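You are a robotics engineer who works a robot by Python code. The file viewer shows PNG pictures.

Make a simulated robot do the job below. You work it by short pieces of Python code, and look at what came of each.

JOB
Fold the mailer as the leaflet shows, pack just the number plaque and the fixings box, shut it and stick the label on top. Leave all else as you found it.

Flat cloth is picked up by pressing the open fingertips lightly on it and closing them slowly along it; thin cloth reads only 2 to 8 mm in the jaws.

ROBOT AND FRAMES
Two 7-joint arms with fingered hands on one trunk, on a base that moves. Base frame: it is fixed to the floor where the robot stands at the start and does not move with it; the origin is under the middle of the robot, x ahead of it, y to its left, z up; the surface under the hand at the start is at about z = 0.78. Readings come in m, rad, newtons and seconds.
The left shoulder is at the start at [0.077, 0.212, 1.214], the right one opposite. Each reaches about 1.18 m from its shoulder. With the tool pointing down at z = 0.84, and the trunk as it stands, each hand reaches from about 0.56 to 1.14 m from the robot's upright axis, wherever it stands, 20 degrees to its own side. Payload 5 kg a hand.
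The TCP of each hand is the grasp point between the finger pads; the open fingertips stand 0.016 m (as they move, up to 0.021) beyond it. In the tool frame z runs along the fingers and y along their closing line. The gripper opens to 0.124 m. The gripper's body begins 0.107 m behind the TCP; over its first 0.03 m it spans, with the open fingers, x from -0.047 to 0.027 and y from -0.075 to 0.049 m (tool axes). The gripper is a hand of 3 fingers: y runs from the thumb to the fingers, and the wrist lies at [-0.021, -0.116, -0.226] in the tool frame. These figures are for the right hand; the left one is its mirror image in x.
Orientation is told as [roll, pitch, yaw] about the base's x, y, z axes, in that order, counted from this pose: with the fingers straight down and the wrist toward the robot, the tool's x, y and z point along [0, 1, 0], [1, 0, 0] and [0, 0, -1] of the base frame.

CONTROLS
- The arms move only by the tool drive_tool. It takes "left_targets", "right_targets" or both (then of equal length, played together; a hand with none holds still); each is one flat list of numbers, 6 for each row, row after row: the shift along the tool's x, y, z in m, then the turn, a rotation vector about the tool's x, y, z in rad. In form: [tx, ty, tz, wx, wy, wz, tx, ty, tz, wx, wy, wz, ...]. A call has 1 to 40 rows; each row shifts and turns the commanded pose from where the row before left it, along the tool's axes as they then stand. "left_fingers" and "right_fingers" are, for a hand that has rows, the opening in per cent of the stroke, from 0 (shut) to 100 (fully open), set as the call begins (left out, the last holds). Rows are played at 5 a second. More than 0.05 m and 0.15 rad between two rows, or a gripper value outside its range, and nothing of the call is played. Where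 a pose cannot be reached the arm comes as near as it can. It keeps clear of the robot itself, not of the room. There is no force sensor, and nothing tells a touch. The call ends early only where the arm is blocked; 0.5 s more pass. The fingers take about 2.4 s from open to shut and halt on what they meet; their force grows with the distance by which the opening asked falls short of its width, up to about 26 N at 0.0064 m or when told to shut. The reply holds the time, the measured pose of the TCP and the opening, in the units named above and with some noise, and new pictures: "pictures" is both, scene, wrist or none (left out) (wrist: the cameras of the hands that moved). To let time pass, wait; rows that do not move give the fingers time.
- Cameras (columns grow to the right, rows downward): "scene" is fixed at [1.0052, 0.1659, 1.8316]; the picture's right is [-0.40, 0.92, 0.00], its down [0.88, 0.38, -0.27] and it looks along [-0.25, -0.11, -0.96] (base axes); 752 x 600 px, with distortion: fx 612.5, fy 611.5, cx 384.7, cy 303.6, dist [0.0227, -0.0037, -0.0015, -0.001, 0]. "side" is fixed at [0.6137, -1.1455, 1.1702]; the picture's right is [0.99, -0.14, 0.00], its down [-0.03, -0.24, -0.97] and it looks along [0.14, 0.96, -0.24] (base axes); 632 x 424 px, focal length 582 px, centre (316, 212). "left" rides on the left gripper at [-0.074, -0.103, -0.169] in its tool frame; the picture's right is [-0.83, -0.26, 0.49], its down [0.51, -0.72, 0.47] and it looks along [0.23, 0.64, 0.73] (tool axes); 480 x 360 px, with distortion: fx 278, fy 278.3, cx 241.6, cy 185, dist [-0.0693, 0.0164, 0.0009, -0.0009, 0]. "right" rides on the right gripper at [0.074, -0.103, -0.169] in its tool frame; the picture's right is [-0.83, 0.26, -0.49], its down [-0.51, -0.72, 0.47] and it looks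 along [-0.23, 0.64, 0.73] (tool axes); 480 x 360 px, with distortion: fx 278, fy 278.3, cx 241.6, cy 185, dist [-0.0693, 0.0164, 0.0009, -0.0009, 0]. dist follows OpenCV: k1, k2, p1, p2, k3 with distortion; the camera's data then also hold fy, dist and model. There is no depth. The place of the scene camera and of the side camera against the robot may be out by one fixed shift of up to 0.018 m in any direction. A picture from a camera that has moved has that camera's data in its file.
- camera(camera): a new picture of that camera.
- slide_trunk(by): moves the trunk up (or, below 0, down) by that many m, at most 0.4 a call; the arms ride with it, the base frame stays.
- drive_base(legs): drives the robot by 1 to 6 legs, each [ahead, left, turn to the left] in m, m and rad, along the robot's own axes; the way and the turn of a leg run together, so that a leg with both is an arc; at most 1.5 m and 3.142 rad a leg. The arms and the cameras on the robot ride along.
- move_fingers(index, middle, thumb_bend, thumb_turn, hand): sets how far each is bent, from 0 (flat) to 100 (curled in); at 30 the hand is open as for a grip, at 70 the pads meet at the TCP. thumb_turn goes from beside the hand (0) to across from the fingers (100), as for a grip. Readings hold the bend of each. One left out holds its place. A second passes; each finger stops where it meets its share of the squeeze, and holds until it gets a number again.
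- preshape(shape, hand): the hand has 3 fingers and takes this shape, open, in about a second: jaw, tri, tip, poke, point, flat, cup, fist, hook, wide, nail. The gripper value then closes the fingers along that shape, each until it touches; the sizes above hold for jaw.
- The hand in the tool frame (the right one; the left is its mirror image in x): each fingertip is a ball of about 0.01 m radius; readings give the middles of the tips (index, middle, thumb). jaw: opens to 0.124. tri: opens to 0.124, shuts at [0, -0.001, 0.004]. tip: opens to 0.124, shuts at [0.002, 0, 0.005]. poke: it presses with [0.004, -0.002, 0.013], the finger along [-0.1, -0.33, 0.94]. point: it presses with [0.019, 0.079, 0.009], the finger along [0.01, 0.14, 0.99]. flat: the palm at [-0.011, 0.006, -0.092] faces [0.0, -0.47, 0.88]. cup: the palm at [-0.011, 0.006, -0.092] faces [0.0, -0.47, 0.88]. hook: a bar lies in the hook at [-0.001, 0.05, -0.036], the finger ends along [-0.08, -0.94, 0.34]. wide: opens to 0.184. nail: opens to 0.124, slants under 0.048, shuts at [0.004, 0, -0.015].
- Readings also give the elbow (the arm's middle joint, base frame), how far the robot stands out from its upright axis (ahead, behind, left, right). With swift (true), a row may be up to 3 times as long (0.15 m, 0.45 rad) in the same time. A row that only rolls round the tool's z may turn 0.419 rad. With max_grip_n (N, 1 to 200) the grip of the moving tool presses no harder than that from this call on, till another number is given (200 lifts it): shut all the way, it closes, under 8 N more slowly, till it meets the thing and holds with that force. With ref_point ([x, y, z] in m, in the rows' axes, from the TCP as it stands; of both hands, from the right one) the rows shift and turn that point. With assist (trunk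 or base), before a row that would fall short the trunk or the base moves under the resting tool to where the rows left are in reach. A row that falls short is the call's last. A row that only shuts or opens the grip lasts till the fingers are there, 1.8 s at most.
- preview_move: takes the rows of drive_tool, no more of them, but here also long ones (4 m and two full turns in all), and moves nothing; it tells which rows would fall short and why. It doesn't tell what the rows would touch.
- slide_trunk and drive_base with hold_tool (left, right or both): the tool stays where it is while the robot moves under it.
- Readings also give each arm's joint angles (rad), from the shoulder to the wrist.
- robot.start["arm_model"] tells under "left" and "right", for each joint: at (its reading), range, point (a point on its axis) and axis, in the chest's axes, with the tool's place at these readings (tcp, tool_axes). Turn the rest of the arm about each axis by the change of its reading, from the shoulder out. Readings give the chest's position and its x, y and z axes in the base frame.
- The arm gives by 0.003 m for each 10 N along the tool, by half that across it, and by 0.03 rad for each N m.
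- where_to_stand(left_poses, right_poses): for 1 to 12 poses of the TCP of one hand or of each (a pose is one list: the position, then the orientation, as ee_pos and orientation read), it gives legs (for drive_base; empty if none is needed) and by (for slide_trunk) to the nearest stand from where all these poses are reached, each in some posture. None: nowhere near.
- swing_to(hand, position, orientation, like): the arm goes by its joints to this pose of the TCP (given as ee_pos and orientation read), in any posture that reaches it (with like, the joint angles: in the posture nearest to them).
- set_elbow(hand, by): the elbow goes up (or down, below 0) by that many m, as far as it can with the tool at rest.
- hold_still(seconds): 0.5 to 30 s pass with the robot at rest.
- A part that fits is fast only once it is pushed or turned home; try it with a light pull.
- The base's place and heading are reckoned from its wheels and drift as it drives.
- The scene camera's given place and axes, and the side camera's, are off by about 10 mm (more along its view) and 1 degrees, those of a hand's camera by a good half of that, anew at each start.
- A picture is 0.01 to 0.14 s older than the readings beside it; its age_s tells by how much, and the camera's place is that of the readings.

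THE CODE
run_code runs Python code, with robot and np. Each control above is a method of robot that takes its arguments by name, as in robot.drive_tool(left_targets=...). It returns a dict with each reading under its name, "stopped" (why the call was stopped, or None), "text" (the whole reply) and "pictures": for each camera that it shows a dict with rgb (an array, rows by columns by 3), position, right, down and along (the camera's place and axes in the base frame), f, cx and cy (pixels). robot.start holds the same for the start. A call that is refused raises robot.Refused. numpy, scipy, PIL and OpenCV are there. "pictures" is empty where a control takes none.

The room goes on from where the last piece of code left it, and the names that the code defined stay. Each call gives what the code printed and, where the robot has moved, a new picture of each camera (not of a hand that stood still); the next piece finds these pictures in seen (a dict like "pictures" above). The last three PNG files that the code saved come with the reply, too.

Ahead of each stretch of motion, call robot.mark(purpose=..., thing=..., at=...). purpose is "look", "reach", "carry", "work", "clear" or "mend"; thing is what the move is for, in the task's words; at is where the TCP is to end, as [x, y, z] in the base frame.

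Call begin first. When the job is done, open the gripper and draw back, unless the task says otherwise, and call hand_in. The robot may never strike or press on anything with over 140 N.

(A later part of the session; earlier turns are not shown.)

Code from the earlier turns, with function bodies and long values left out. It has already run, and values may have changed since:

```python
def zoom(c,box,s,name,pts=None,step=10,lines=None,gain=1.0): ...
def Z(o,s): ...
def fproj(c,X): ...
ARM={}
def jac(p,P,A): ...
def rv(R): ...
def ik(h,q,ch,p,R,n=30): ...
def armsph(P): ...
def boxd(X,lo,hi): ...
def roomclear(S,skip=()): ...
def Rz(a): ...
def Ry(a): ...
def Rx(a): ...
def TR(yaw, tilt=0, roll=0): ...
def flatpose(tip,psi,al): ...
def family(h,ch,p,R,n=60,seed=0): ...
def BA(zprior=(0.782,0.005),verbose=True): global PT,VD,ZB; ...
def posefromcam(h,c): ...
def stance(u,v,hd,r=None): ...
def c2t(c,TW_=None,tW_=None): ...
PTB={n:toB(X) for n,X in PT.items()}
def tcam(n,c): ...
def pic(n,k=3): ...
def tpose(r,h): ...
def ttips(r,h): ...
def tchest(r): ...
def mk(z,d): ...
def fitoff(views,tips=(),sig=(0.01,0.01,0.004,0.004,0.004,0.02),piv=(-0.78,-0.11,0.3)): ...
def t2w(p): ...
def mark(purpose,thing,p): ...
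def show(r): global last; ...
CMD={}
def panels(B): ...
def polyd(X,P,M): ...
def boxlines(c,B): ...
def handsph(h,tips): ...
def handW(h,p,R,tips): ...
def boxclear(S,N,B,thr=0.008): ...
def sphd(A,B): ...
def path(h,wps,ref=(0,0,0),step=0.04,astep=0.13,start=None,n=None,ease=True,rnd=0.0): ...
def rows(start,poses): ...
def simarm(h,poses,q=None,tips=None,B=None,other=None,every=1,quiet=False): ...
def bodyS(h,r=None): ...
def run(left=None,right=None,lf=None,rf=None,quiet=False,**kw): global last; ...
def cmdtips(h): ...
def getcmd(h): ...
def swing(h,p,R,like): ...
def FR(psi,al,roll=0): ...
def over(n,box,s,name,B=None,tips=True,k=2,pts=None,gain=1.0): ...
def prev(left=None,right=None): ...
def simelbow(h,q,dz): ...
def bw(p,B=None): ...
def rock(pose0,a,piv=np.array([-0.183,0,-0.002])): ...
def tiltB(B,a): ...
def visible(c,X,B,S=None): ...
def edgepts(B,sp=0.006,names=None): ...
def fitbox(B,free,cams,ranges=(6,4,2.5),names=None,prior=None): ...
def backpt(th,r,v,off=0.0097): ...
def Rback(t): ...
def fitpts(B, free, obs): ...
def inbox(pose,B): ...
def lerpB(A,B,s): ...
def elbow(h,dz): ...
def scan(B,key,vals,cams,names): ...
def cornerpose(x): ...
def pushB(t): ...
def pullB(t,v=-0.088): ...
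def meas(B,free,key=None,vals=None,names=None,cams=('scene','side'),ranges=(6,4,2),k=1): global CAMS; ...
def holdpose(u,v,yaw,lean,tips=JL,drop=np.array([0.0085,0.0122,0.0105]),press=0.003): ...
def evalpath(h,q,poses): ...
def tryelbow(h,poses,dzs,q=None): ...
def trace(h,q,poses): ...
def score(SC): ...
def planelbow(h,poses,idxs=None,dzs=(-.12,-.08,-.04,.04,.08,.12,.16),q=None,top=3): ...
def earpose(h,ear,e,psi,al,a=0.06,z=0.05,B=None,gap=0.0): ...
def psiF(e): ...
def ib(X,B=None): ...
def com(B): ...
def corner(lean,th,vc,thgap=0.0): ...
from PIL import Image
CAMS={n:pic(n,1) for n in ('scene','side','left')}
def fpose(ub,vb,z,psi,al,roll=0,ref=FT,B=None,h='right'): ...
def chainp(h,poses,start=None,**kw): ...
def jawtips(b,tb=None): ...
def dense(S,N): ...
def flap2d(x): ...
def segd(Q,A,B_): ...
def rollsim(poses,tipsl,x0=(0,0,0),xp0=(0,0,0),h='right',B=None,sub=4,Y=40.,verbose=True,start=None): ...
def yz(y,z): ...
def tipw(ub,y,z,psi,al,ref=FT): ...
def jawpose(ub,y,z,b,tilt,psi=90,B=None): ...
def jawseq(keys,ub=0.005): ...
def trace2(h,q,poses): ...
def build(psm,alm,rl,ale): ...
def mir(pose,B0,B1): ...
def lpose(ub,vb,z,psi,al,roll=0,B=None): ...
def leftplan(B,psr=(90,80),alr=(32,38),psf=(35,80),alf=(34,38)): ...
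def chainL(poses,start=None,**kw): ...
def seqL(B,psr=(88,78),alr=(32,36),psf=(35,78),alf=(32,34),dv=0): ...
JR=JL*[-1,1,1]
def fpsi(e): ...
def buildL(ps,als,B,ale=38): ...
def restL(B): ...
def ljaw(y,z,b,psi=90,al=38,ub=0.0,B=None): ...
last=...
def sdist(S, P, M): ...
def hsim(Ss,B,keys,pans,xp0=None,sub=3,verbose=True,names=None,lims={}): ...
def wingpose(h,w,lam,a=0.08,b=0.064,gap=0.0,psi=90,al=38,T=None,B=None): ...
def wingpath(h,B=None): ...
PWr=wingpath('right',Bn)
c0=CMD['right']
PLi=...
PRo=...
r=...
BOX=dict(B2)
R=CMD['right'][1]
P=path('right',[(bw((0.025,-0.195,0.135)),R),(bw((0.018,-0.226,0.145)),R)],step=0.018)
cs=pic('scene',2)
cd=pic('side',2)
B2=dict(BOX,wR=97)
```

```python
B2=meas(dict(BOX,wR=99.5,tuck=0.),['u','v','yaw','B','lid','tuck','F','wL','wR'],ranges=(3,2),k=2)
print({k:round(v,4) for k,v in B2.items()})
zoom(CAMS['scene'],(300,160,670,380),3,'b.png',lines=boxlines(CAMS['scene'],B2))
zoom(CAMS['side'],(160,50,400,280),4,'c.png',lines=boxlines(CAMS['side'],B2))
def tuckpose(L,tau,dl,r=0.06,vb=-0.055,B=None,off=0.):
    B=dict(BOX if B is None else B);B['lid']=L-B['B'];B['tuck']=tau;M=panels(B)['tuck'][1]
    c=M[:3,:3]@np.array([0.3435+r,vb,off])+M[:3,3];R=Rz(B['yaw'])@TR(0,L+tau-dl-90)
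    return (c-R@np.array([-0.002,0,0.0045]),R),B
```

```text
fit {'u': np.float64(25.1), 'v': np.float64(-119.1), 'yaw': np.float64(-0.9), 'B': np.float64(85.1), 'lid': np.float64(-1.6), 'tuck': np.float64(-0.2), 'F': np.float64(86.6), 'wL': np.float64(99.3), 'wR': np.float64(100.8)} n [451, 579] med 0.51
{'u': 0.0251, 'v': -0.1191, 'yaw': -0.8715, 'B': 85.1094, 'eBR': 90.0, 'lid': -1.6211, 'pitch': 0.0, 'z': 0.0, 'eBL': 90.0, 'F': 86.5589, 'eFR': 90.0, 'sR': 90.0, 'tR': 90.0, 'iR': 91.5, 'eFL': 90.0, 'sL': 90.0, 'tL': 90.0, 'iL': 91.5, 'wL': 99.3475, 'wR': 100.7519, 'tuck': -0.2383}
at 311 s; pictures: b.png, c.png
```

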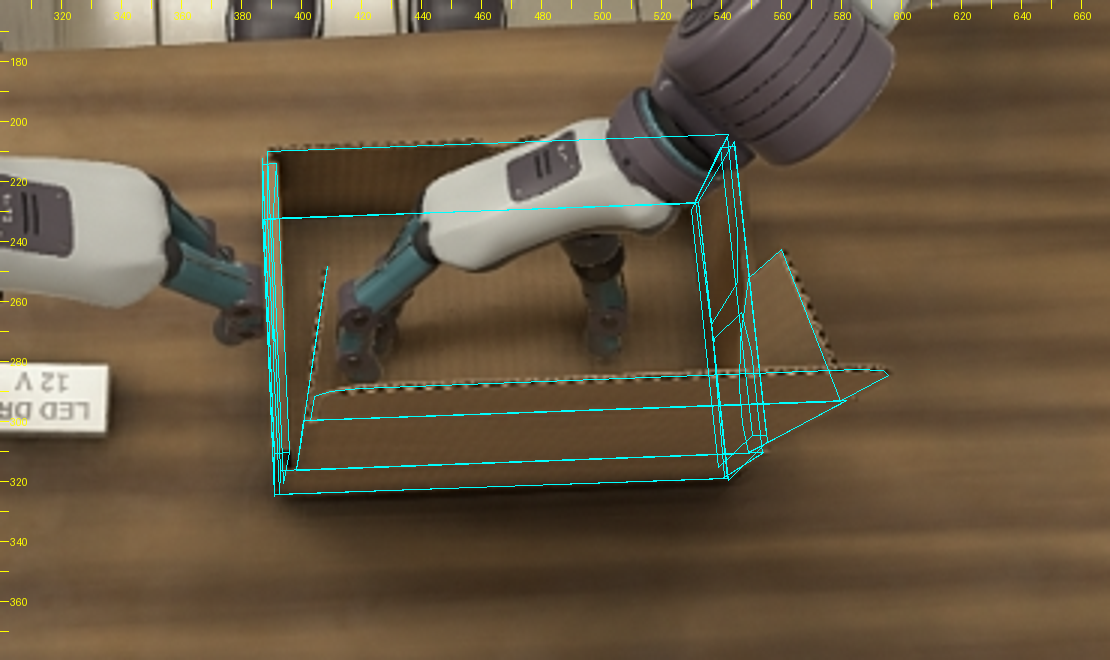

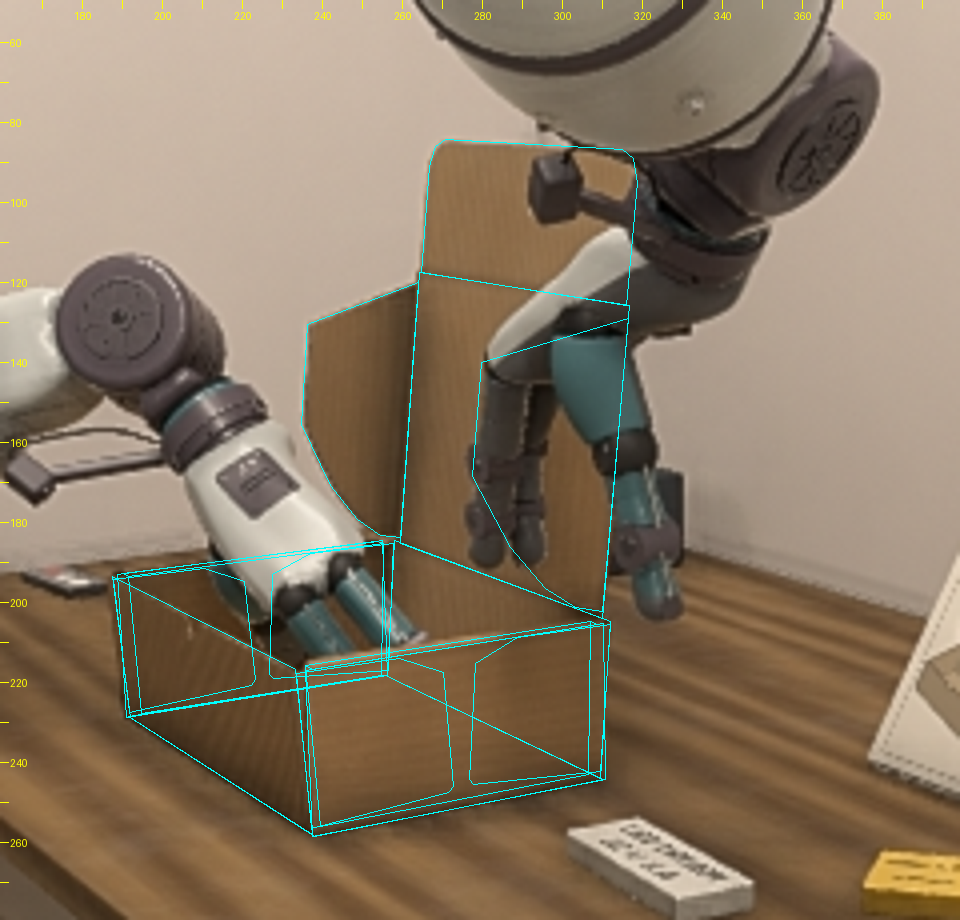

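```python
BOX=dict(B2,F=85.8)
TS=[(83.5,0,-5),(82,8,-14),(79,20,-14),(75,35,-12),(71,50,-10),(67,65,-8),(64,80,-5),(61,95,-2),(58,108,2)]
TP=[tuckpose(*x) for x in TS]
p0,R0=TP[0][0];print(ib(p0))
Rm=Rz(BOX['yaw'])
A=path('right',[(bw((0.04,-0.235,0.23)),Rm@TR(60)),(bw((0.095,-0.205,0.30)),Rm@TR(22)),(bw((0.119,-0.15,0.322)),Rm@TR(3,-1)),(p0,R0)],rnd=0.8)
print(len(A))
oth=bodyS('left')
q=simarm('right',A,B=BOX,other=oth,tips=jawtips(40),every=2)
print(np.round(q,2))
q2=simarm('right',[t[0] for t in TP],q=q,B=[t[1] for t in TP],other=oth,tips=jawtips(69))
print(np.round(q2,2))
F=chainp('right',[t[0] for t in TP[1:]],start=A[-1])
print(evalpath('right',q,F)[1])
prev(right=(A+F)[:40])
```

```text
[ 0.12  -0.053  0.319]
16
 0 e0 el[-0.3  -0.68  0.53] lim0.72 arm 253 lf3 hand 130 driver other 98 {}
 2 e0 el[-0.32 -0.69  0.56] lim0.69 arm 283 lf3 hand 170 driver other 132 {}
 4 e0 el[-0.32 -0.7   0.6 ] lim0.60 arm 311 lf3 hand 185 lf2 other 169 {}
 6 e0 el[-0.32 -0.69  0.64] lim0.49 arm 324 lf4 hand 178 lf2 other 199 {}
 8 e0 el[-0.3  -0.67  0.67] lim0.41 arm 333 lf4 hand 168 lf3 other 229 {}
10 e0 el[-0.28 -0.65  0.69] lim0.41 arm 339 lf4 hand 161 lf3 other 232 {}
12 e0 el[-0.25 -0.6   0.7 ] lim0.44 arm 340 lf4 hand 160 lf4 other 211 {}
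14 e0 el[-0.21 -0.55  0.71] lim0.47 arm 348 lf4 hand 182 lf4 other 176 {}
15 e0 el[-0.21 -0.53  0.71] lim0.48 arm 353 lf4 hand 191 lf4 other 161 {}
[ 2.07  0.45 -2.09  1.68  1.17 -0.96  1.38]
 0 e0 el[-0.21 -0.53  0.71] lim0.48 arm 353 lf4 hand 213 lf4 other 188 {'tuck': 'idxT 1'}
 1 e0 el[-0.21 -0.54  0.7 ] lim0.42 arm 376 cab hand 225 lf3 other 172 {'tuck': 'idxT 0'}
 2 e0 el[-0.21 -0.55  0.69] lim0.41 arm 374 cab hand 226 lf3 other 146 {'tuck': 'idxT 0'}
 3 e0 el[-0.21 -0.55  0.66] lim0.39 arm 372 cab hand 225 lf3 other 116 {'tuck': 'idxT 0'}
 4 e0 el[-0.2  -0.55  0.63] lim0.36 arm 338 table hand 221 lf3 other 85 {'tuck': 'idxT 0'}
 5 e0 el[-0.19 -0.54  0.6 ] lim0.33 arm 288 table hand 217 lf3 other 54 {'tuck': 'idxT 0'}
 6 e0 el[-0.19 -0.53  0.57] lim0.29 arm 235 table hand 213 lf3 other 28 {'tuck': 'idxT 1'}
 7 e0 el[-0.18 -0.51  0.54] lim0.25 arm 180 table hand 180 table other 16 {'tuck': 'idxT 1'}
 8 e0 el[-0.18 -0.49  0.51] lim0.23 arm 139 table hand 139 table other 4 {'tuck': 'idxT 0'}
[ 1.65  0.36 -2.34  1.71 -0.62 -1.74  2.33]
clear 139 lim 0.25 err 0 j6 0.96 dq 0.20 el [-0.18 -0.5   0.51]
['every row is in reach']
at 313 s; pictures: scene, side
```

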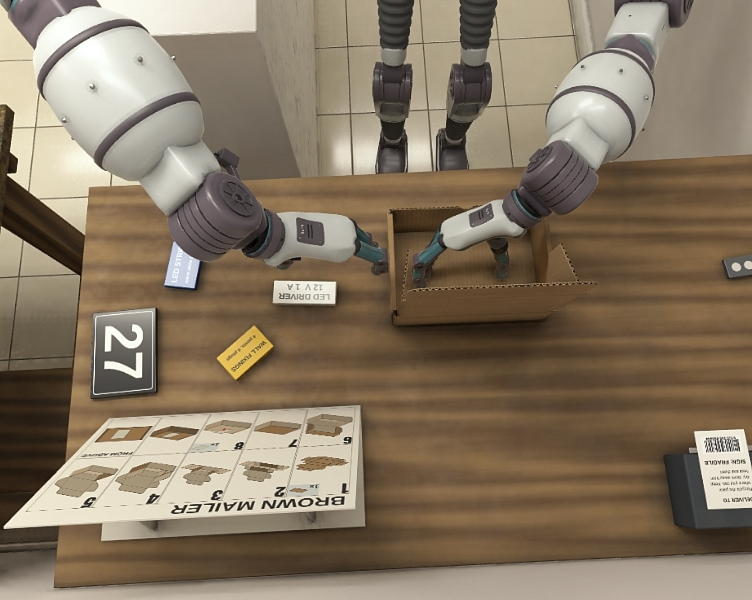

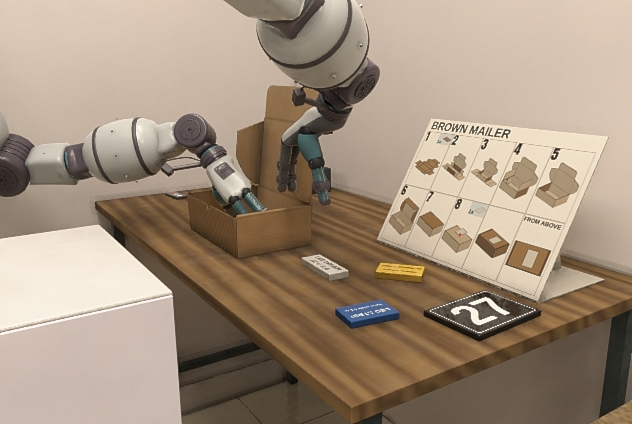

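```python
def tuckpose(L,tau,dl,r=0.06,vb=-0.07,B=None,off=0.,gam=20):
    B=dict(BOX if B is None else B);B['lid']=L-B['B'];B['tuck']=tau;M=panels(B)['tuck'][1]
    c=M[:3,:3]@np.array([0.3435+r,vb,off])+M[:3,3];R=Rz(B['yaw'])@TR(0,L+tau-dl-90)@Ry(gam)
    return (c-R@np.array([-0.002,0,0.0045]),R),B
for gam in (15,30):
    TP=[tuckpose(*x,gam=gam) for x in TS]
    p0,R0=TP[0][0];print(gam,ib(p0),R0[:,2])
    Rg=Ry(gam)
    A=path('right',[(bw((0.04,-0.235,0.23)),Rm@TR(60)@Ry(gam/3)),(bw((0.095,-0.205,0.30)),Rm@TR(22)@Ry(gam*.7)),(bw((0.119,-0.15,0.322)),Rm@TR(3,-1)@Rg),(p0,R0)],rnd=0.8)
    q=simarm('right',A,B=BOX,other=oth,tips=jawtips(40),every=5)
    print(np.round(q,2))
    q2=simarm('right',[t[0] for t in TP],q=q,B=[t[1] for t in TP],other=oth,tips=jawtips(69))
    print(np.round(q2,2))
print(ARM['right']['lim'])
```

```text
15 [ 0.12  -0.069  0.319] [-0.021  0.259 -0.966]
 0 e0 el[-0.3  -0.68  0.53] lim0.71 arm 252 lf3 hand 130 driver other 99 {}
 5 e0 el[-0.32 -0.7   0.61] lim0.59 arm 305 lf4 hand 180 lf2 other 190 {}
10 e0 el[-0.29 -0.65  0.7 ] lim0.34 arm 328 lf4 hand 158 lf3 other 227 {}
14 e0 el[-0.23 -0.57  0.72] lim0.37 arm 334 lf4 hand 178 lf4 other 173 {}
[ 2.12  0.55 -2.2   1.71  1.22 -0.65  1.46]
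 0 e0 el[-0.23 -0.57  0.72] lim0.37 arm 334 lf4 hand 200 lf4 other 196 {'tuck': 'idxT 0'}
 1 e0 el[-0.24 -0.6   0.69] lim0.40 arm 357 lf4 hand 214 lf4 other 192 {'tuck': 'idxT -0'}
 2 e0 el[-0.25 -0.62  0.65] lim0.46 arm 366 lf3 hand 217 lf3 other 189 {'tuck': 'idxT -0'}
 3 e0 el[-0.25 -0.63  0.61] lim0.49 arm 331 cab hand 215 lf3 other 162 {'tuck': 'idxT -0'}
 4 e0 el[-0.25 -0.63  0.58] lim0.51 arm 292 cab hand 211 lf3 other 135 {'tuck': 'idxT -0'}
 5 e0 el[-0.25 -0.63  0.54] lim0.52 arm 255 cab hand 207 lf3 other 109 {'tuck': 'idxT 0'}
 6 e0 el[-0.25 -0.62  0.51] lim0.51 arm 221 cab hand 203 lf3 other 90 {'tuck': 'idxT 0'}
 7 e0 el[-0.25 -0.61  0.48] lim0.50 arm 175 table hand 175 table other 77 {'tuck': 'idxT 0'}
 8 e0 el[-0.24 -0.59  0.45] lim0.49 arm 135 table hand 135 table other 48 {'tuck': 'midT 0'}
[ 1.47  0.6  -2.07  1.71 -1.01 -1.37  2.42]
30 [ 0.12  -0.071  0.319] [-0.015  0.5   -0.866]
 0 e0 el[-0.3  -0.68  0.53] lim0.70 arm 250 lf3 hand 130 driver other 98 {}
 5 e0 el[-0.32 -0.69  0.59] lim0.66 arm 288 lf4 hand 182 lf2 other 184 {}
10 e0 el[-0.31 -0.68  0.66] lim0.43 arm 309 lf4 hand 159 lf3 other 234 {}
15 e0 el[-0.24 -0.57  0.75] lim0.15 arm 317 lf4 hand 173 lf4 other 174 {}
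[ 2.21  0.54 -2.41  1.72  1.22 -0.26  1.67]
 0 e0 el[-0.24 -0.57  0.75] lim0.15 arm 317 lf4 hand 193 lf4 other 197 {'tuck': 'idxT 0'}
 1 e0 el[-0.27 -0.64  0.64] lim0.49 arm 338 lf4 hand 208 lf4 other 193 {'tuck': 'idxT -1'}
 2 e0 el[-0.28 -0.66  0.59] lim0.62 arm 330 cab hand 213 lf3 other 189 {'tuck': 'idxT -1'}
 3 e0 el[-0.29 -0.67  0.54] lim0.60 arm 287 cab hand 213 lf3 other 185 {'tuck': 'idxT -1'}
 4 e0 el[-0.31 -0.67  0.49] lim0.60 arm 246 cab hand 209 lf3 other 174 {'tuck': 'idxT -0'}
 5 e0 el[-0.32 -0.67  0.45] lim0.64 arm 207 cab hand 204 lf3 other 152 {'tuck': 'idxT -0'}
 6 e0 el[-0.33 -0.66  0.41] lim0.55 arm 173 cab hand 201 lf3 other 137 {'tuck': 'idxT 0'}
 7 e0 el[-0.33 -0.65  0.38] lim0.42 arm 148 cab hand 165 table other 106 {'tuck': 'idxT 0'}
 8 e0 el[-0.33 -0.63  0.36] lim0.33 arm 128 table hand 128 table other 75 {'tuck': 'midT 0'}
[ 1.14  0.72 -1.59  1.63 -1.47 -0.92  2.67]
[[-1.152  2.967]
 [-0.401  2.566]
 [-2.566  2.566]
 [ 0.035  2.513]
 [-2.862  2.862]
 [-2.007  2.007]
 [-3.002  3.002]]
at 313 s; pictures: none, as the robot has not moved
```

```python
gam=15
TP=[tuckpose(*x,gam=gam) for x in TS];p0,R0=TP[0][0]
A=path('right',[(bw((0.04,-0.235,0.23)),Rm@TR(60)@Ry(gam/3)),(bw((0.095,-0.205,0.30)),Rm@TR(22)@Ry(gam*.7)),(bw((0.119,-0.15,0.322)),Rm@TR(3,-1)@Ry(gam)),(p0,R0)],rnd=0.8)
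simarm('right',A,B=BOX,tips=jawtips(54),every=1)
mark('reach','tuck flap of the lid',p0)
run(right=A,rf=40)
cs=pic('scene',1);cd=pic('side',2)
zoom(cs,(300,160,670,380),3,'b.png',lines=boxlines(cs,BOX),pts=fproj(cs,ttips(last,'right')))
zoom(cd,(200,20,400,200),5,'c.png',lines=boxlines(cd,BOX),pts=fproj(cd,ttips(last,'right')))
```

```text
0 e0 el[-0.3  -0.68  0.53] lim0.71 arm 252 lf3 hand 130 driver {}
 1 e0 el[-0.31 -0.68  0.55] lim0.73 arm 263 lf3 hand 150 driver {}
 2 e0 el[-0.31 -0.69  0.56] lim0.71 arm 276 lf3 hand 170 driver {}
 3 e0 el[-0.32 -0.7   0.58] lim0.67 arm 289 lf3 hand 190 driver {}
 4 e0 el[-0.32 -0.7   0.59] lim0.64 arm 300 lf4 hand 195 lf2 {}
 5 e0 el[-0.32 -0.7   0.61] lim0.59 arm 305 lf4 hand 192 lf2 {}
 6 e0 el[-0.32 -0.69  0.62] lim0.54 arm 310 lf4 hand 187 lf3 {}
 7 e0 el[-0.31 -0.69  0.64] lim0.48 arm 315 lf4 hand 181 lf3 {}
 8 e0 el[-0.31 -0.68  0.66] lim0.42 arm 320 lf4 hand 177 lf3 {}
 9 e0 el[-0.3  -0.67  0.68] lim0.37 arm 325 lf4 hand 175 lf3 {}
10 e0 el[-0.29 -0.65  0.7 ] lim0.34 arm 328 lf4 hand 173 lf3 {}
11 e0 el[-0.28 -0.63  0.71] lim0.33 arm 330 lf4 hand 169 lf4 {}
12 e0 el[-0.26 -0.61  0.71] lim0.34 arm 331 lf4 hand 170 lf4 {}
13 e0 el[-0.24 -0.59  0.72] lim0.36 arm 332 lf4 hand 180 lf4 {}
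14 e0 el[-0.23 -0.57  0.72] lim0.37 arm 334 lf4 hand 188 lf4 {}
t 316.6 stopped None trunk [-0.549, 0.015]
  left tcp [  32.5 -125.5   16.6] err [ 2.6 -1.8  7.8] [-0.7 -0.4  0.2] elbow [-0.41  0.23  0.16] q [ 0.51  0.34 -0.51  1.68  0.85 -1.11 -1.18] w 0.1094
     tips [[26.5, -188.1, 10.1], [47.8, -195.6, 22.5], [32.1, -57.0, 12.2]] [35.0, 30.0, 38.0, 97.0]
  right tcp [ 142.7 -189.9  316.7] err [-1.3  0.3 -2.6] [ 0.1 -0.1  0.2] elbow [-0.23 -0.58  0.69] q [ 2.06  0.58 -2.1   1.72  1.19 -0.72  1.43] w 0.0515
     tips [[175.9, -181.6, 313.2], [177.0, -203.8, 306.2], [107.3, -189.1, 314.3]] [54.0, 54.0, 52.0, 100.0]
at 317 s; pictures: scene, right, side, b.png, c.png
```

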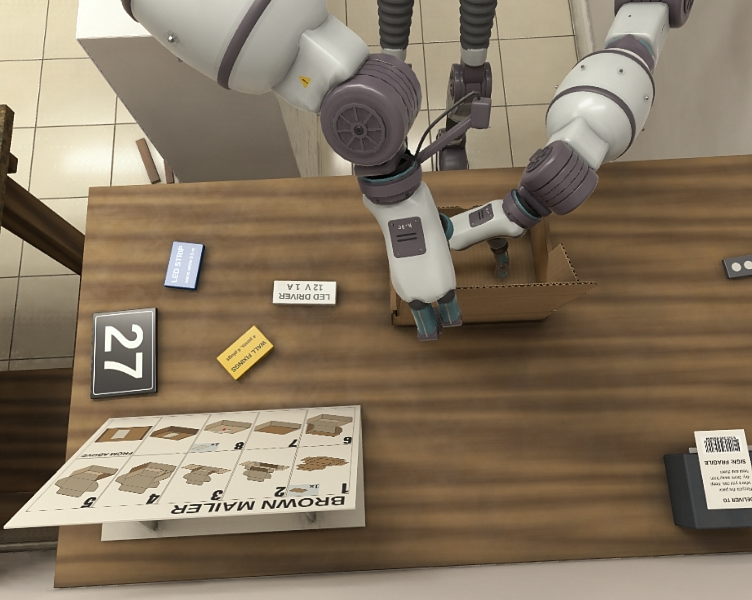

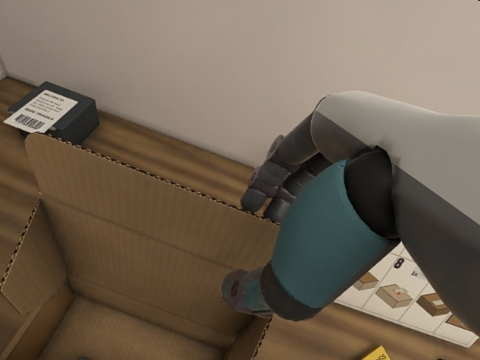

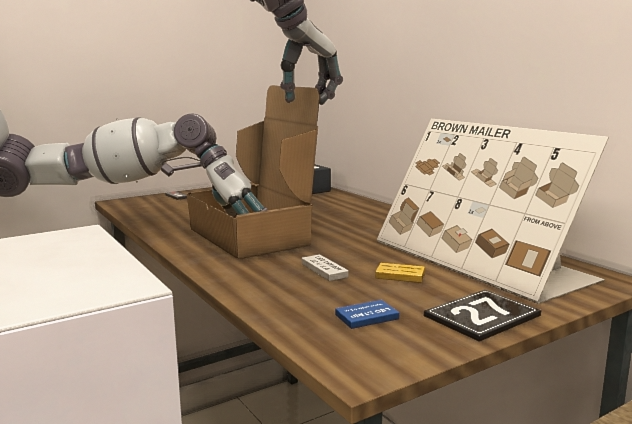

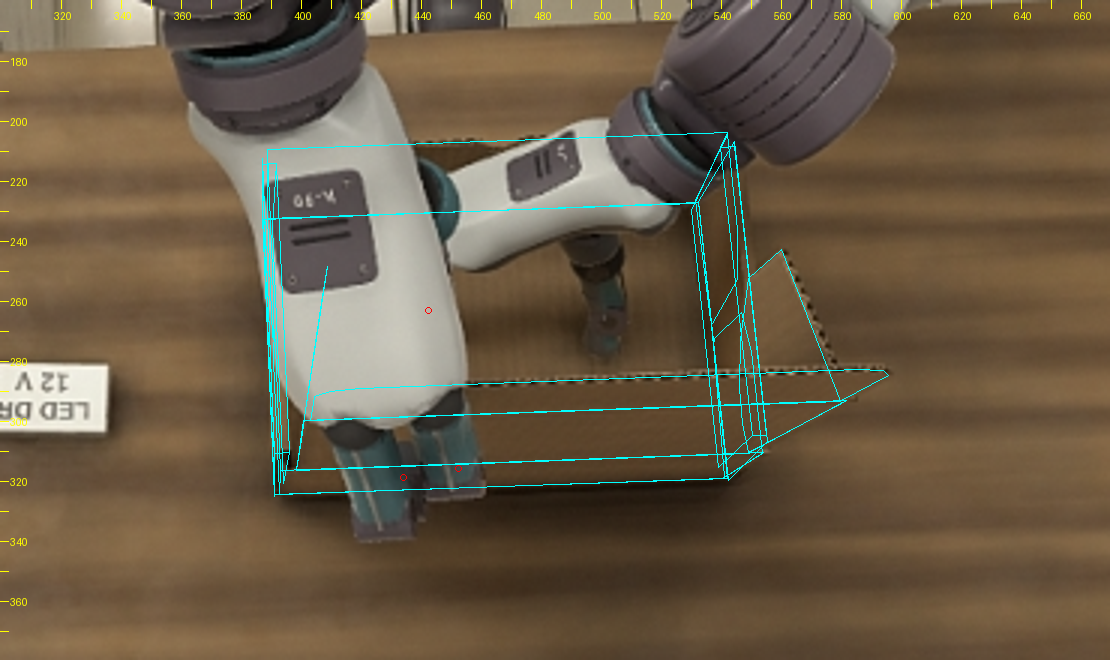

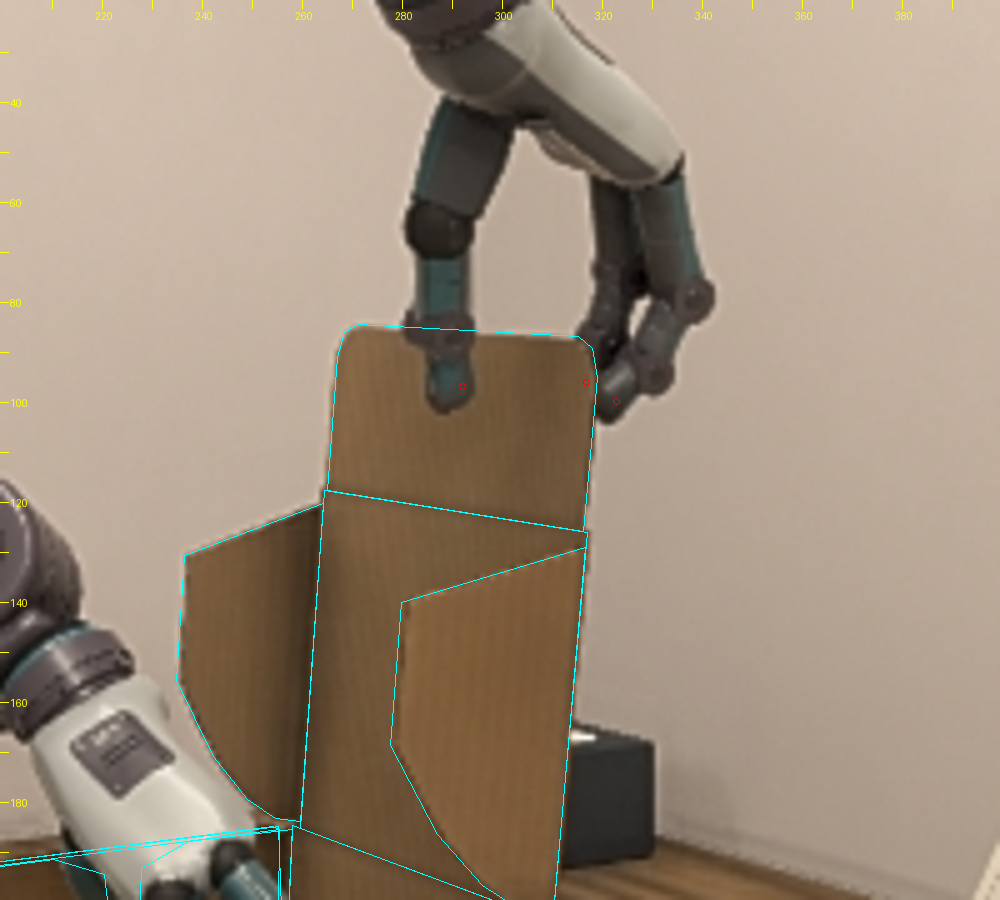

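```python
OFF=np.array([-0.004,0,-0.0038])
def tp(L,tau,dl):
    (p,R),B=tuckpose(L,tau,dl,r=0.0560,gam=15);return (p-OFF,R),B
print((tp(84.5,0,-4)[0][0]-CMD['right'][0])*1000)
mark('work','tuck flap of the lid',tp(*TS[-1])[0][0])
run(right=[CMD['right']],rf=0)
TS=[(84.5,0,-4),(82.5,9,-14),(79,21,-14),(75,35,-12),(71,50,-10),(67,65,-8),(64,80,-5),(61,95,-2),(58,107,2)]
F=chainp('right',[tp(*x)[0] for x in TS[1:5]],astep=0.11)
print(len(F))
run(right=F)
B2=meas(tp(*TS[4])[1],['lid','tuck','B'],ranges=(6,4,2),k=1)
zoom(CAMS['scene'],(300,160,670,380),3,'b.png',lines=boxlines(CAMS['scene'],B2))
zoom(CAMS['side'],(160,50,400,280),4,'c.png',lines=boxlines(CAMS['side'],B2),pts=fproj(CAMS['side'],ttips(last,'right')))
```

```text
[-0.358  0.066  0.236]
t 320.0 stopped None trunk [-0.549, 0.015]
  left tcp [  32.3 -125.5   16.5] err [ 2.3 -1.8  7.7] [-0.7 -0.4  0.2] elbow [-0.41  0.23  0.16] q [ 0.51  0.34 -0.51  1.68  0.86 -1.11 -1.19] w 0.1095
     tips [[26.2, -188.1, 10.0], [47.6, -195.6, 22.4], [31.9, -57.0, 12.1]] [35.0, 30.0, 38.0, 97.0]
  right tcp [ 142.8 -190.3  317.1] err [-1.2 -0.1 -2.2] [ 0.2 -0.1  0.2] elbow [-0.23 -0.58  0.69] q [ 2.06  0.59 -2.1   1.72  1.19 -0.71  1.43] w 0.0017
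     tips [[149.7, -179.9, 313.4], [148.4, -203.9, 307.8], [126.7, -189.6, 314.3]] [70.0, 71.0, 67.0, 100.0]
8
t 322.2 stopped None trunk [-0.549, 0.015]
  left tcp [  30.8 -126.4   15.4] err [ 0.8 -2.6  6.6] [-0.8 -0.4  0.2] elbow [-0.41  0.23  0.16] q [ 0.51  0.34 -0.51  1.67  0.86 -1.11 -1.19] w 0.1093
     tips [[24.5, -188.2, 8.1], [46.0, -196.4, 21.4], [32.3, -57.7, 10.6]] [35.0, 30.0, 38.0, 98.0]
  right tcp [ 144.4 -193.2  309.4] err [-0.5 -3.1  7.2] [ 0.3 -0.6 -0.2] elbow [-0.26 -0.64  0.55] q [ 1.7   0.72 -1.94  1.96 -0.21 -0.99  2.09] w 0.0003
     tips [[152.8, -181.2, 313.5], [155.0, -207.9, 306.8], [138.5, -189.8, 302.2]] [70.0, 70.0, 69.0, 100.0]
fit {'lid': np.float64(-14.9), 'tuck': np.float64(47.0), 'B': np.float64(86.5)} n [286, 652] med 0.57
at 323 s; pictures: scene, right, side, b.png, c.png
```

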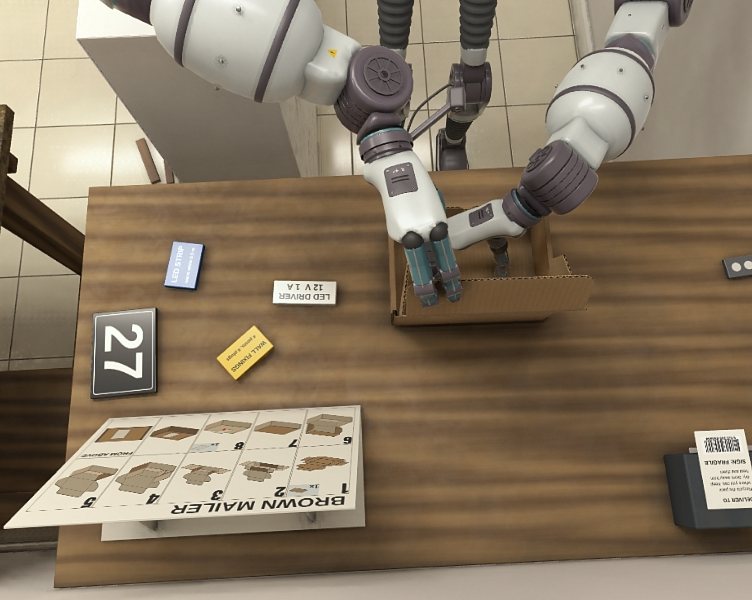

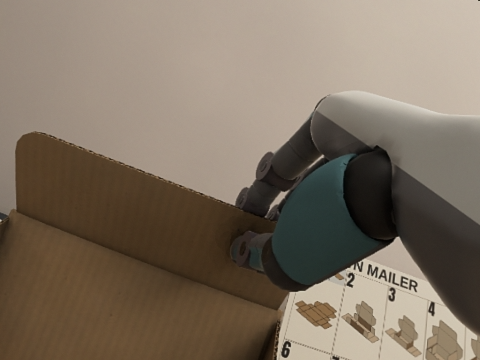

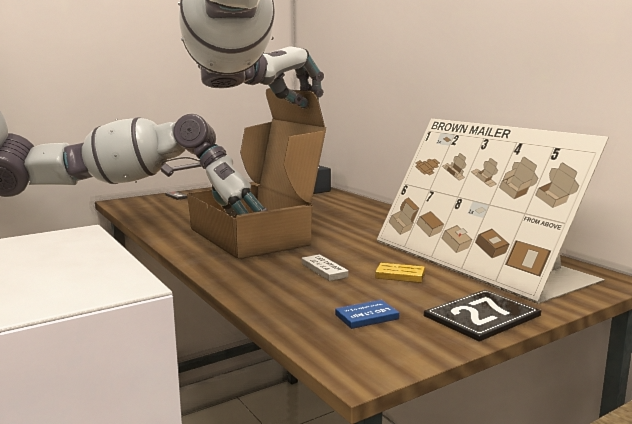

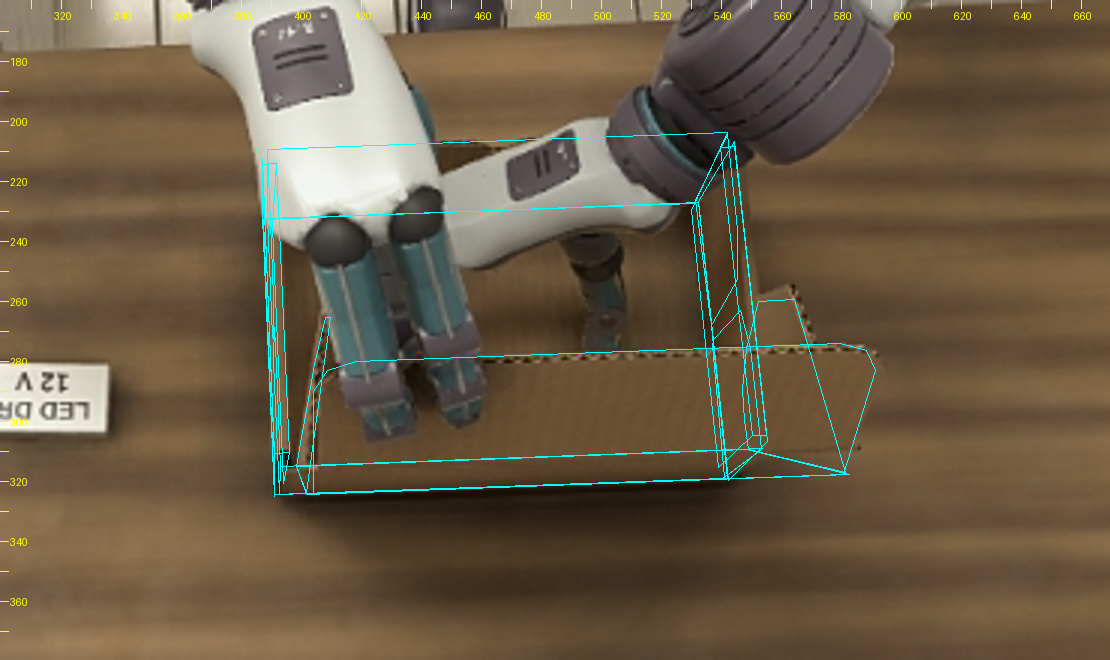

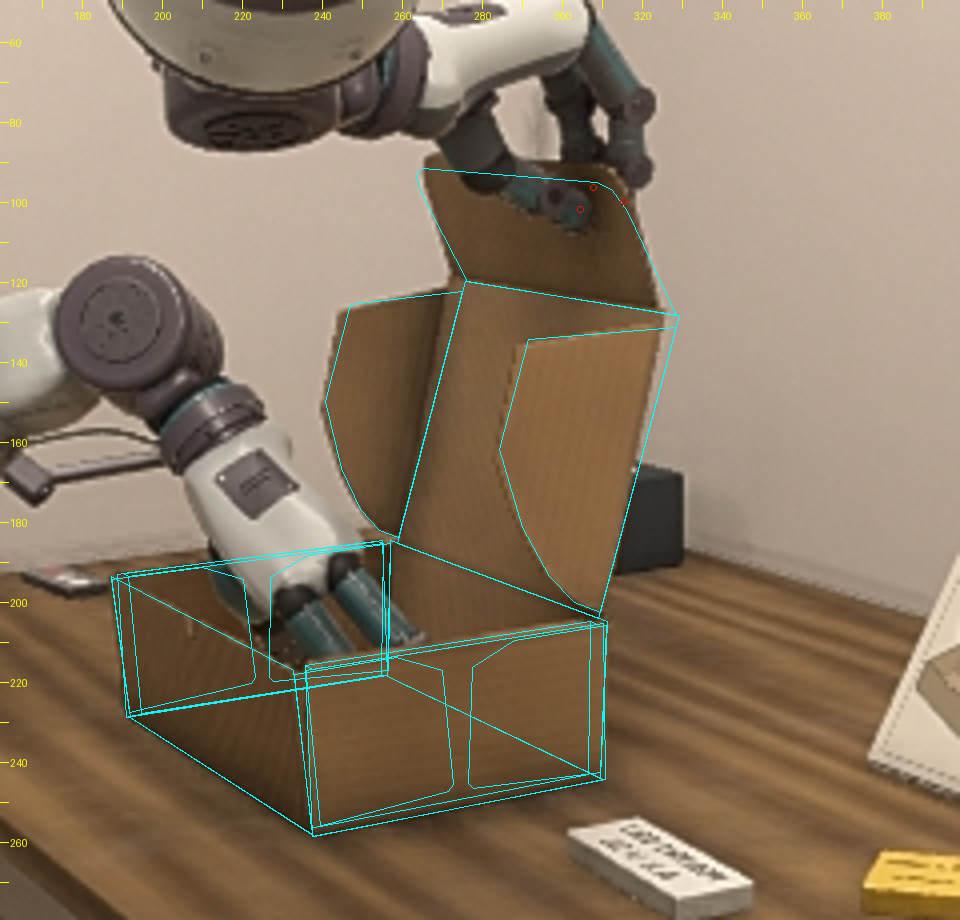

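```python
zs=Z((300,160),3);zd=Z((160,50),4)
B2=fitpts(dict(BOX,lid=-11,tuck=40),['lid','tuck'],[(CAMS['scene'],'lid',(343.5,121),zs(860,448)),(CAMS['side'],'lid',(343.5,-121),zd(660,309)),(CAMS['side'],'wL',(309,201),zd(338,303))])
B2['tuck']=38
B2={k:float(v) for k,v in fitbox(B2,['lid','tuck','B'],list(CAMS.values()),ranges=(4,2)).items()}
def onpanel(X,k,B): M=panels(B)[k][1];return (np.array(X)-M[:3,3])@M[:3,:3]*1000
print(onpanel(ttips(last,'right'),'tuck',B2)-[343.5,0,0])
F=chainp('right',[tp(*x)[0] for x in TS[5:]],astep=0.1)
print(len(F))
simarm('right',F,other=bodyS('left'),every=3)
run(right=F)
B2=meas(dict(tp(*TS[-1])[1],tuck=100,lid=-26),['lid','tuck','B'],ranges=(6,4,2),k=1)
print(onpanel(ttips(last,'right'),'tuck',B2)-[343.5,0,0])
zoom(CAMS['scene'],(300,160,670,380),3,'b.png',lines=boxlines(CAMS['scene'],B2))
zoom(CAMS['side'],(160,50,400,280),4,'c.png',lines=boxlines(CAMS['side'],B2),pts=fproj(CAMS['side'],ttips(last,'right')))
```

```text
fit {'lid': -8.8, 'tuck': 40.0} res [3.6 0.8 2.1]
fit {'lid': np.float64(-7.7), 'tuck': np.float64(31.4), 'B': np.float64(84.3)} n [382, 683] med 0.5
[[ 61.105 -60.172 -13.816]
 [ 53.885 -86.805 -14.284]
 [ 54.707 -68.906   3.092]]
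7
 0 e0 el[-0.26 -0.64  0.54] lim0.57 arm 272 cab hand 206 lf3 other 127
 3 e0 el[-0.26 -0.63  0.48] lim0.62 arm 212 cab hand 198 lf3 other 88
 6 e0 el[-0.26 -0.6   0.44] lim0.60 arm 143 table hand 143 table other 52
t 326.6 stopped None trunk [-0.549, 0.015]
  left tcp [  32.1 -124.4   16.6] err [ 2.1 -0.7  7.8] [-0.5 -0.4  0.1] elbow [-0.41  0.23  0.16] q [ 0.51  0.34 -0.51  1.67  0.85 -1.11 -1.19] w 0.109
     tips [[26.0, -187.8, 10.6], [47.2, -194.5, 22.3], [33.9, -56.8, 11.3]] [35.0, 30.0, 38.0, 98.0]
  right tcp [ 150.6 -188.7  255.3] err [-2.1  1.5  5.4] [ 0.1 -0.5  0.4] elbow [-0.26 -0.6   0.44] q [ 1.42  0.62 -1.97  1.7  -1.04 -1.29  2.39] w 0.0006
     tips [[154.4, -184.2, 261.7], [161.1, -204.1, 259.4], [150.0, -189.2, 245.0]] [71.0, 71.0, 69.0, 100.0]
fit {'lid': np.float64(-24.5), 'tuck': np.float64(100.0), 'B': np.float64(84.2)} n [386, 591] med 0.48
[[ 57.016 -63.146  -9.781]
 [ 49.694 -82.909 -10.09 ]
 [ 55.312 -68.196   7.338]]
at 327 s; pictures: scene, right, side, b.png, c.png
```

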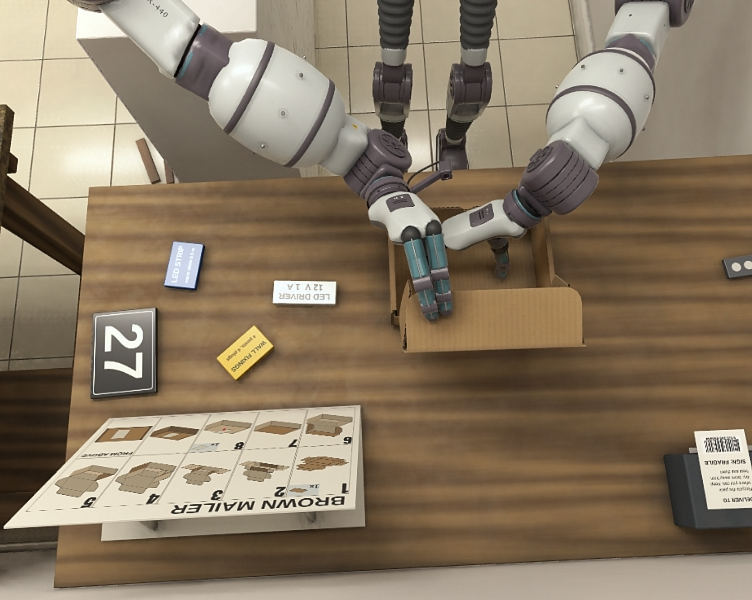

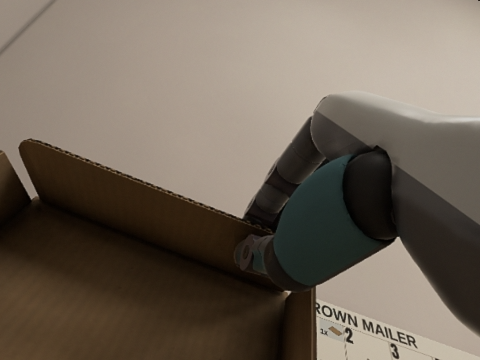

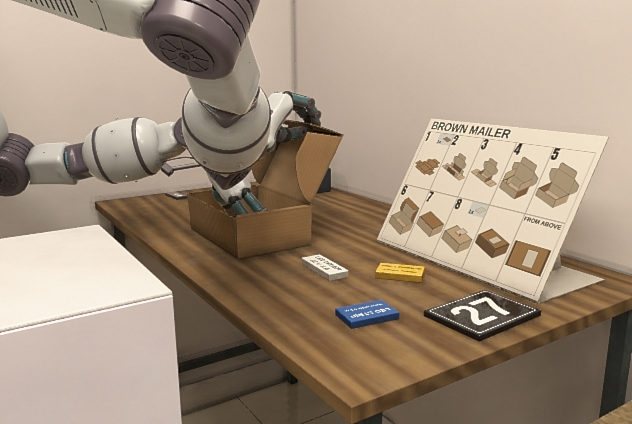

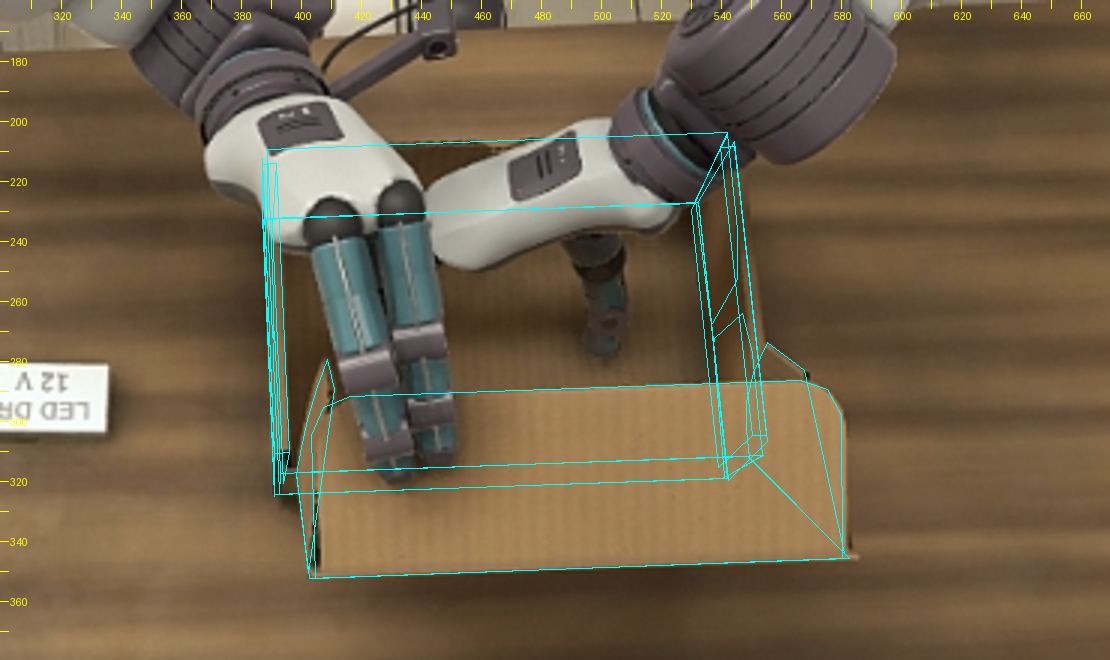

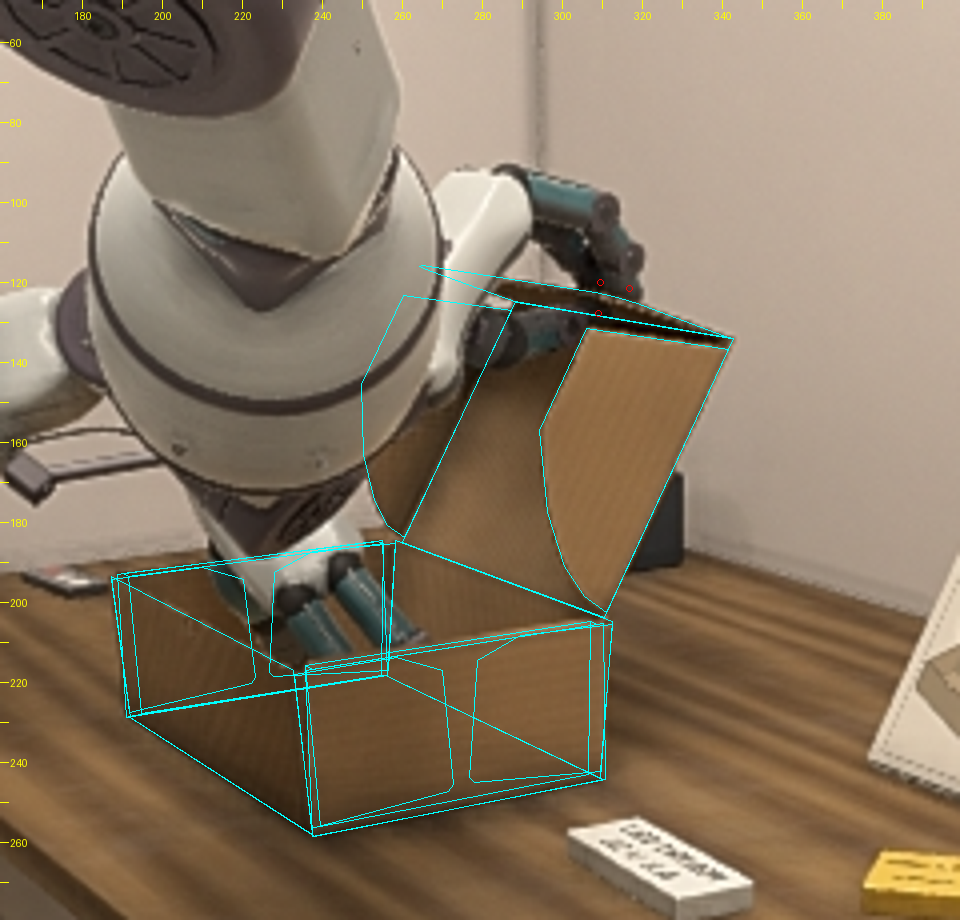

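```python
ch=tchest(last)
TS2=[(66,92,0),(75,76,0),(82,64,2)]
G=chainp('right',[tp(*x)[0] for x in TS2],step=0.02)
q=simarm('right',G,other=bodyS('left'),every=2)
p1,R1=G[-1]
pc=np.mean([PTB['pl%d'%i] for i in range(4)],0);e=PTB['pl1']-PTB['pl0']+PTB['pl2']-PTB['pl3'];pyaw=np.degrees(np.arctan2(-e[1],-e[0]));print(pc,pyaw)
W=path('right',[(p1-R1[:,2]*0.05,R1),(np.array([0.04,-0.36,0.31]),TR(-15,28)),(np.array([0.10,-0.6,0.2]),TR(-60,8)),(pc+[0,0,0.06],TR(pyaw)),(pc+[0,0,0.007],None)],start=G[-1],rnd=1.0)
print(len(W))
q2=simarm('right',W,q=q,tips=JR,B=dict(BOX,lid=-3,tuck=62),every=2)
print(np.round(q2,2),evalpath('right',q,W)[1])
fam=family('right',ch,*W[-1],n=80)
for f in sorted(fam,key=lambda f:-f[1])[:10]: print(np.round(f[0][0],3),f[0][1],round(f[1],2),np.round(f[2],2),np.round(f[3],2))
```

```text
0 e0 el[-0.26 -0.61  0.44] lim0.60 arm 157 table hand 157 table other 64
 2 e0 el[-0.27 -0.63  0.47] lim0.60 arm 189 cab hand 214 table other 90
 4 e0 el[-0.28 -0.65  0.5 ] lim0.48 arm 209 cab hand 245 lf3 other 114
[ 0.135 -0.714  0.007] -87.16879872076888
20
 0 e0 el[-0.29 -0.66  0.5 ] lim0.43 arm 208 cab hand 236 table {}
 2 e0 el[-0.31 -0.69  0.53] lim0.31 arm 221 cab hand 256 table {}
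 4 e0 el[-0.33 -0.7   0.56] lim0.28 arm 252 cab hand 254 driver {}
 6 e0 el[-0.34 -0.71  0.58] lim0.31 arm 280 cab hand 240 lf3 {}
 8 e0 el[-0.35 -0.72  0.57] lim0.42 arm 285 cab hand 211 lf3 {}
10 e0 el[-0.35 -0.72  0.56] lim0.57 arm 290 cab hand 183 lf2 {}
12 e0 el[-0.35 -0.72  0.55] lim0.57 arm 300 cab hand 152 lf2 {}
14 e0 el[-0.33 -0.7   0.53] lim0.59 arm 257 lf3 hand 127 lf2 {}
16 e0 el[-0.31 -0.68  0.5 ] lim0.64 arm 199 lf2 hand 89 table {}
18 e0 el[-0.28 -0.64  0.46] lim0.73 arm 147 lf2 hand 21 table {}
19 e0 el[-0.28 -0.63  0.45] lim0.76 arm 139 lf2 hand 1 table {}
[ 1.41  0.72 -1.78  0.94  0.94 -1.25  1.98] clear 139 lim 0.28 err 0 j6 1.19 dq 0.17 el [-0.28 -0.63  0.45]
0.139 lf2 0.76 [ 1.42  0.72 -1.79  0.94  0.94 -1.25  1.98] [-0.28 -0.63  0.45]
0.139 lf2 0.7 [ 1.33  0.72 -1.59  0.94  0.82 -1.31  1.94] [-0.29 -0.64  0.43]
0.139 lf2 0.68 [ 1.42  0.71 -1.81  0.94 -2.19  1.24 -1.15] [-0.28 -0.63  0.45]
0.139 lf2 0.67 [ 1.27  0.72 -1.47  0.94  0.74 -1.34  1.9 ] [-0.3  -0.63  0.41]
0.139 lf2 0.65 [ 1.23  0.72 -1.39  0.94  0.69 -1.36  1.88] [-0.3  -0.63  0.4 ]
0.139 lf2 0.63 [ 1.19  0.71 -1.28  0.94  0.62 -1.38  1.85] [-0.31 -0.63  0.39]
0.139 lf2 0.59 [ 1.11  0.69 -1.1   0.94  0.51 -1.42  1.79] [-0.32 -0.62  0.36]
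0.029 cab 0.58 [ 0.85  0.25  0.1   0.94 -0.48 -1.43  1.25] [-0.32 -0.47  0.24]
0.029 cab 0.57 [ 0.85  0.29  0.04  0.94 -0.42 -1.44  1.29] [-0.32 -0.48  0.25]
0.03 cab 0.55 [ 0.85  0.33 -0.05  0.94 -0.34 -1.46  1.33] [-0.32 -0.5   0.25]
at 327 s; pictures: none, as the robot has not moved
```

```python
mark('work','tuck flap of the lid',G[-1][0])
run(right=G,quiet=True)
mark('clear','tuck flap of the lid',p1-R1[:,2]*0.05)
run(right=[G[-1]]*2+path('right',[(p1-R1[:,2]*0.05,R1)],step=0.018),rf=45)
B2=meas(dict(BOX,lid=-3,tuck=63),['lid','tuck','B'],key='tuck',vals=np.arange(50,80,2.),names=['tuck'],ranges=(6,4,2),k=1)
zoom(CAMS['scene'],(300,160,670,380),3,'b.png',lines=boxlines(CAMS['scene'],B2))
zoom(CAMS['side'],(160,50,400,280),4,'c.png',lines=boxlines(CAMS['side'],B2),pts=fproj(CAMS['side'],ttips(last,'right')))
```

```text
t 332.0 stopped None trunk [-0.549, 0.015]
  left tcp [  32.3 -126.1   16.3] err [ 2.3 -2.3  7.5] [-0.7 -0.2  0. ] elbow [-0.41  0.23  0.16] q [ 0.51  0.34 -0.51  1.67  0.86 -1.11 -1.19] w 0.1085
     tips [[26.3, -189.3, 9.1], [47.4, -196.2, 22.1], [33.7, -58.5, 11.7]] [35.0, 30.0, 38.0, 98.0]
  right tcp [  54.6 -202.4  320.8] err [-1.2 -0.7  0.2] [ 0.1 -0.1  0. ] elbow [-0.3  -0.68  0.51] q [ 1.57  0.83 -1.94  2.16 -0.57 -1.21  2.1 ] w 0.056
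     tips [[79.6, -193.8, 350.4], [83.4, -217.2, 346.0], [35.3, -200.8, 287.1]] [52.0, 52.0, 52.0, 100.0]
tuck best 60.0 27.6 median 19.0
fit {'lid': np.float64(-2.0), 'tuck': np.float64(62.3), 'B': np.float64(84.5)} n [475, 633] med 0.5
at 332 s; pictures: scene, right, side, b.png, c.png
```

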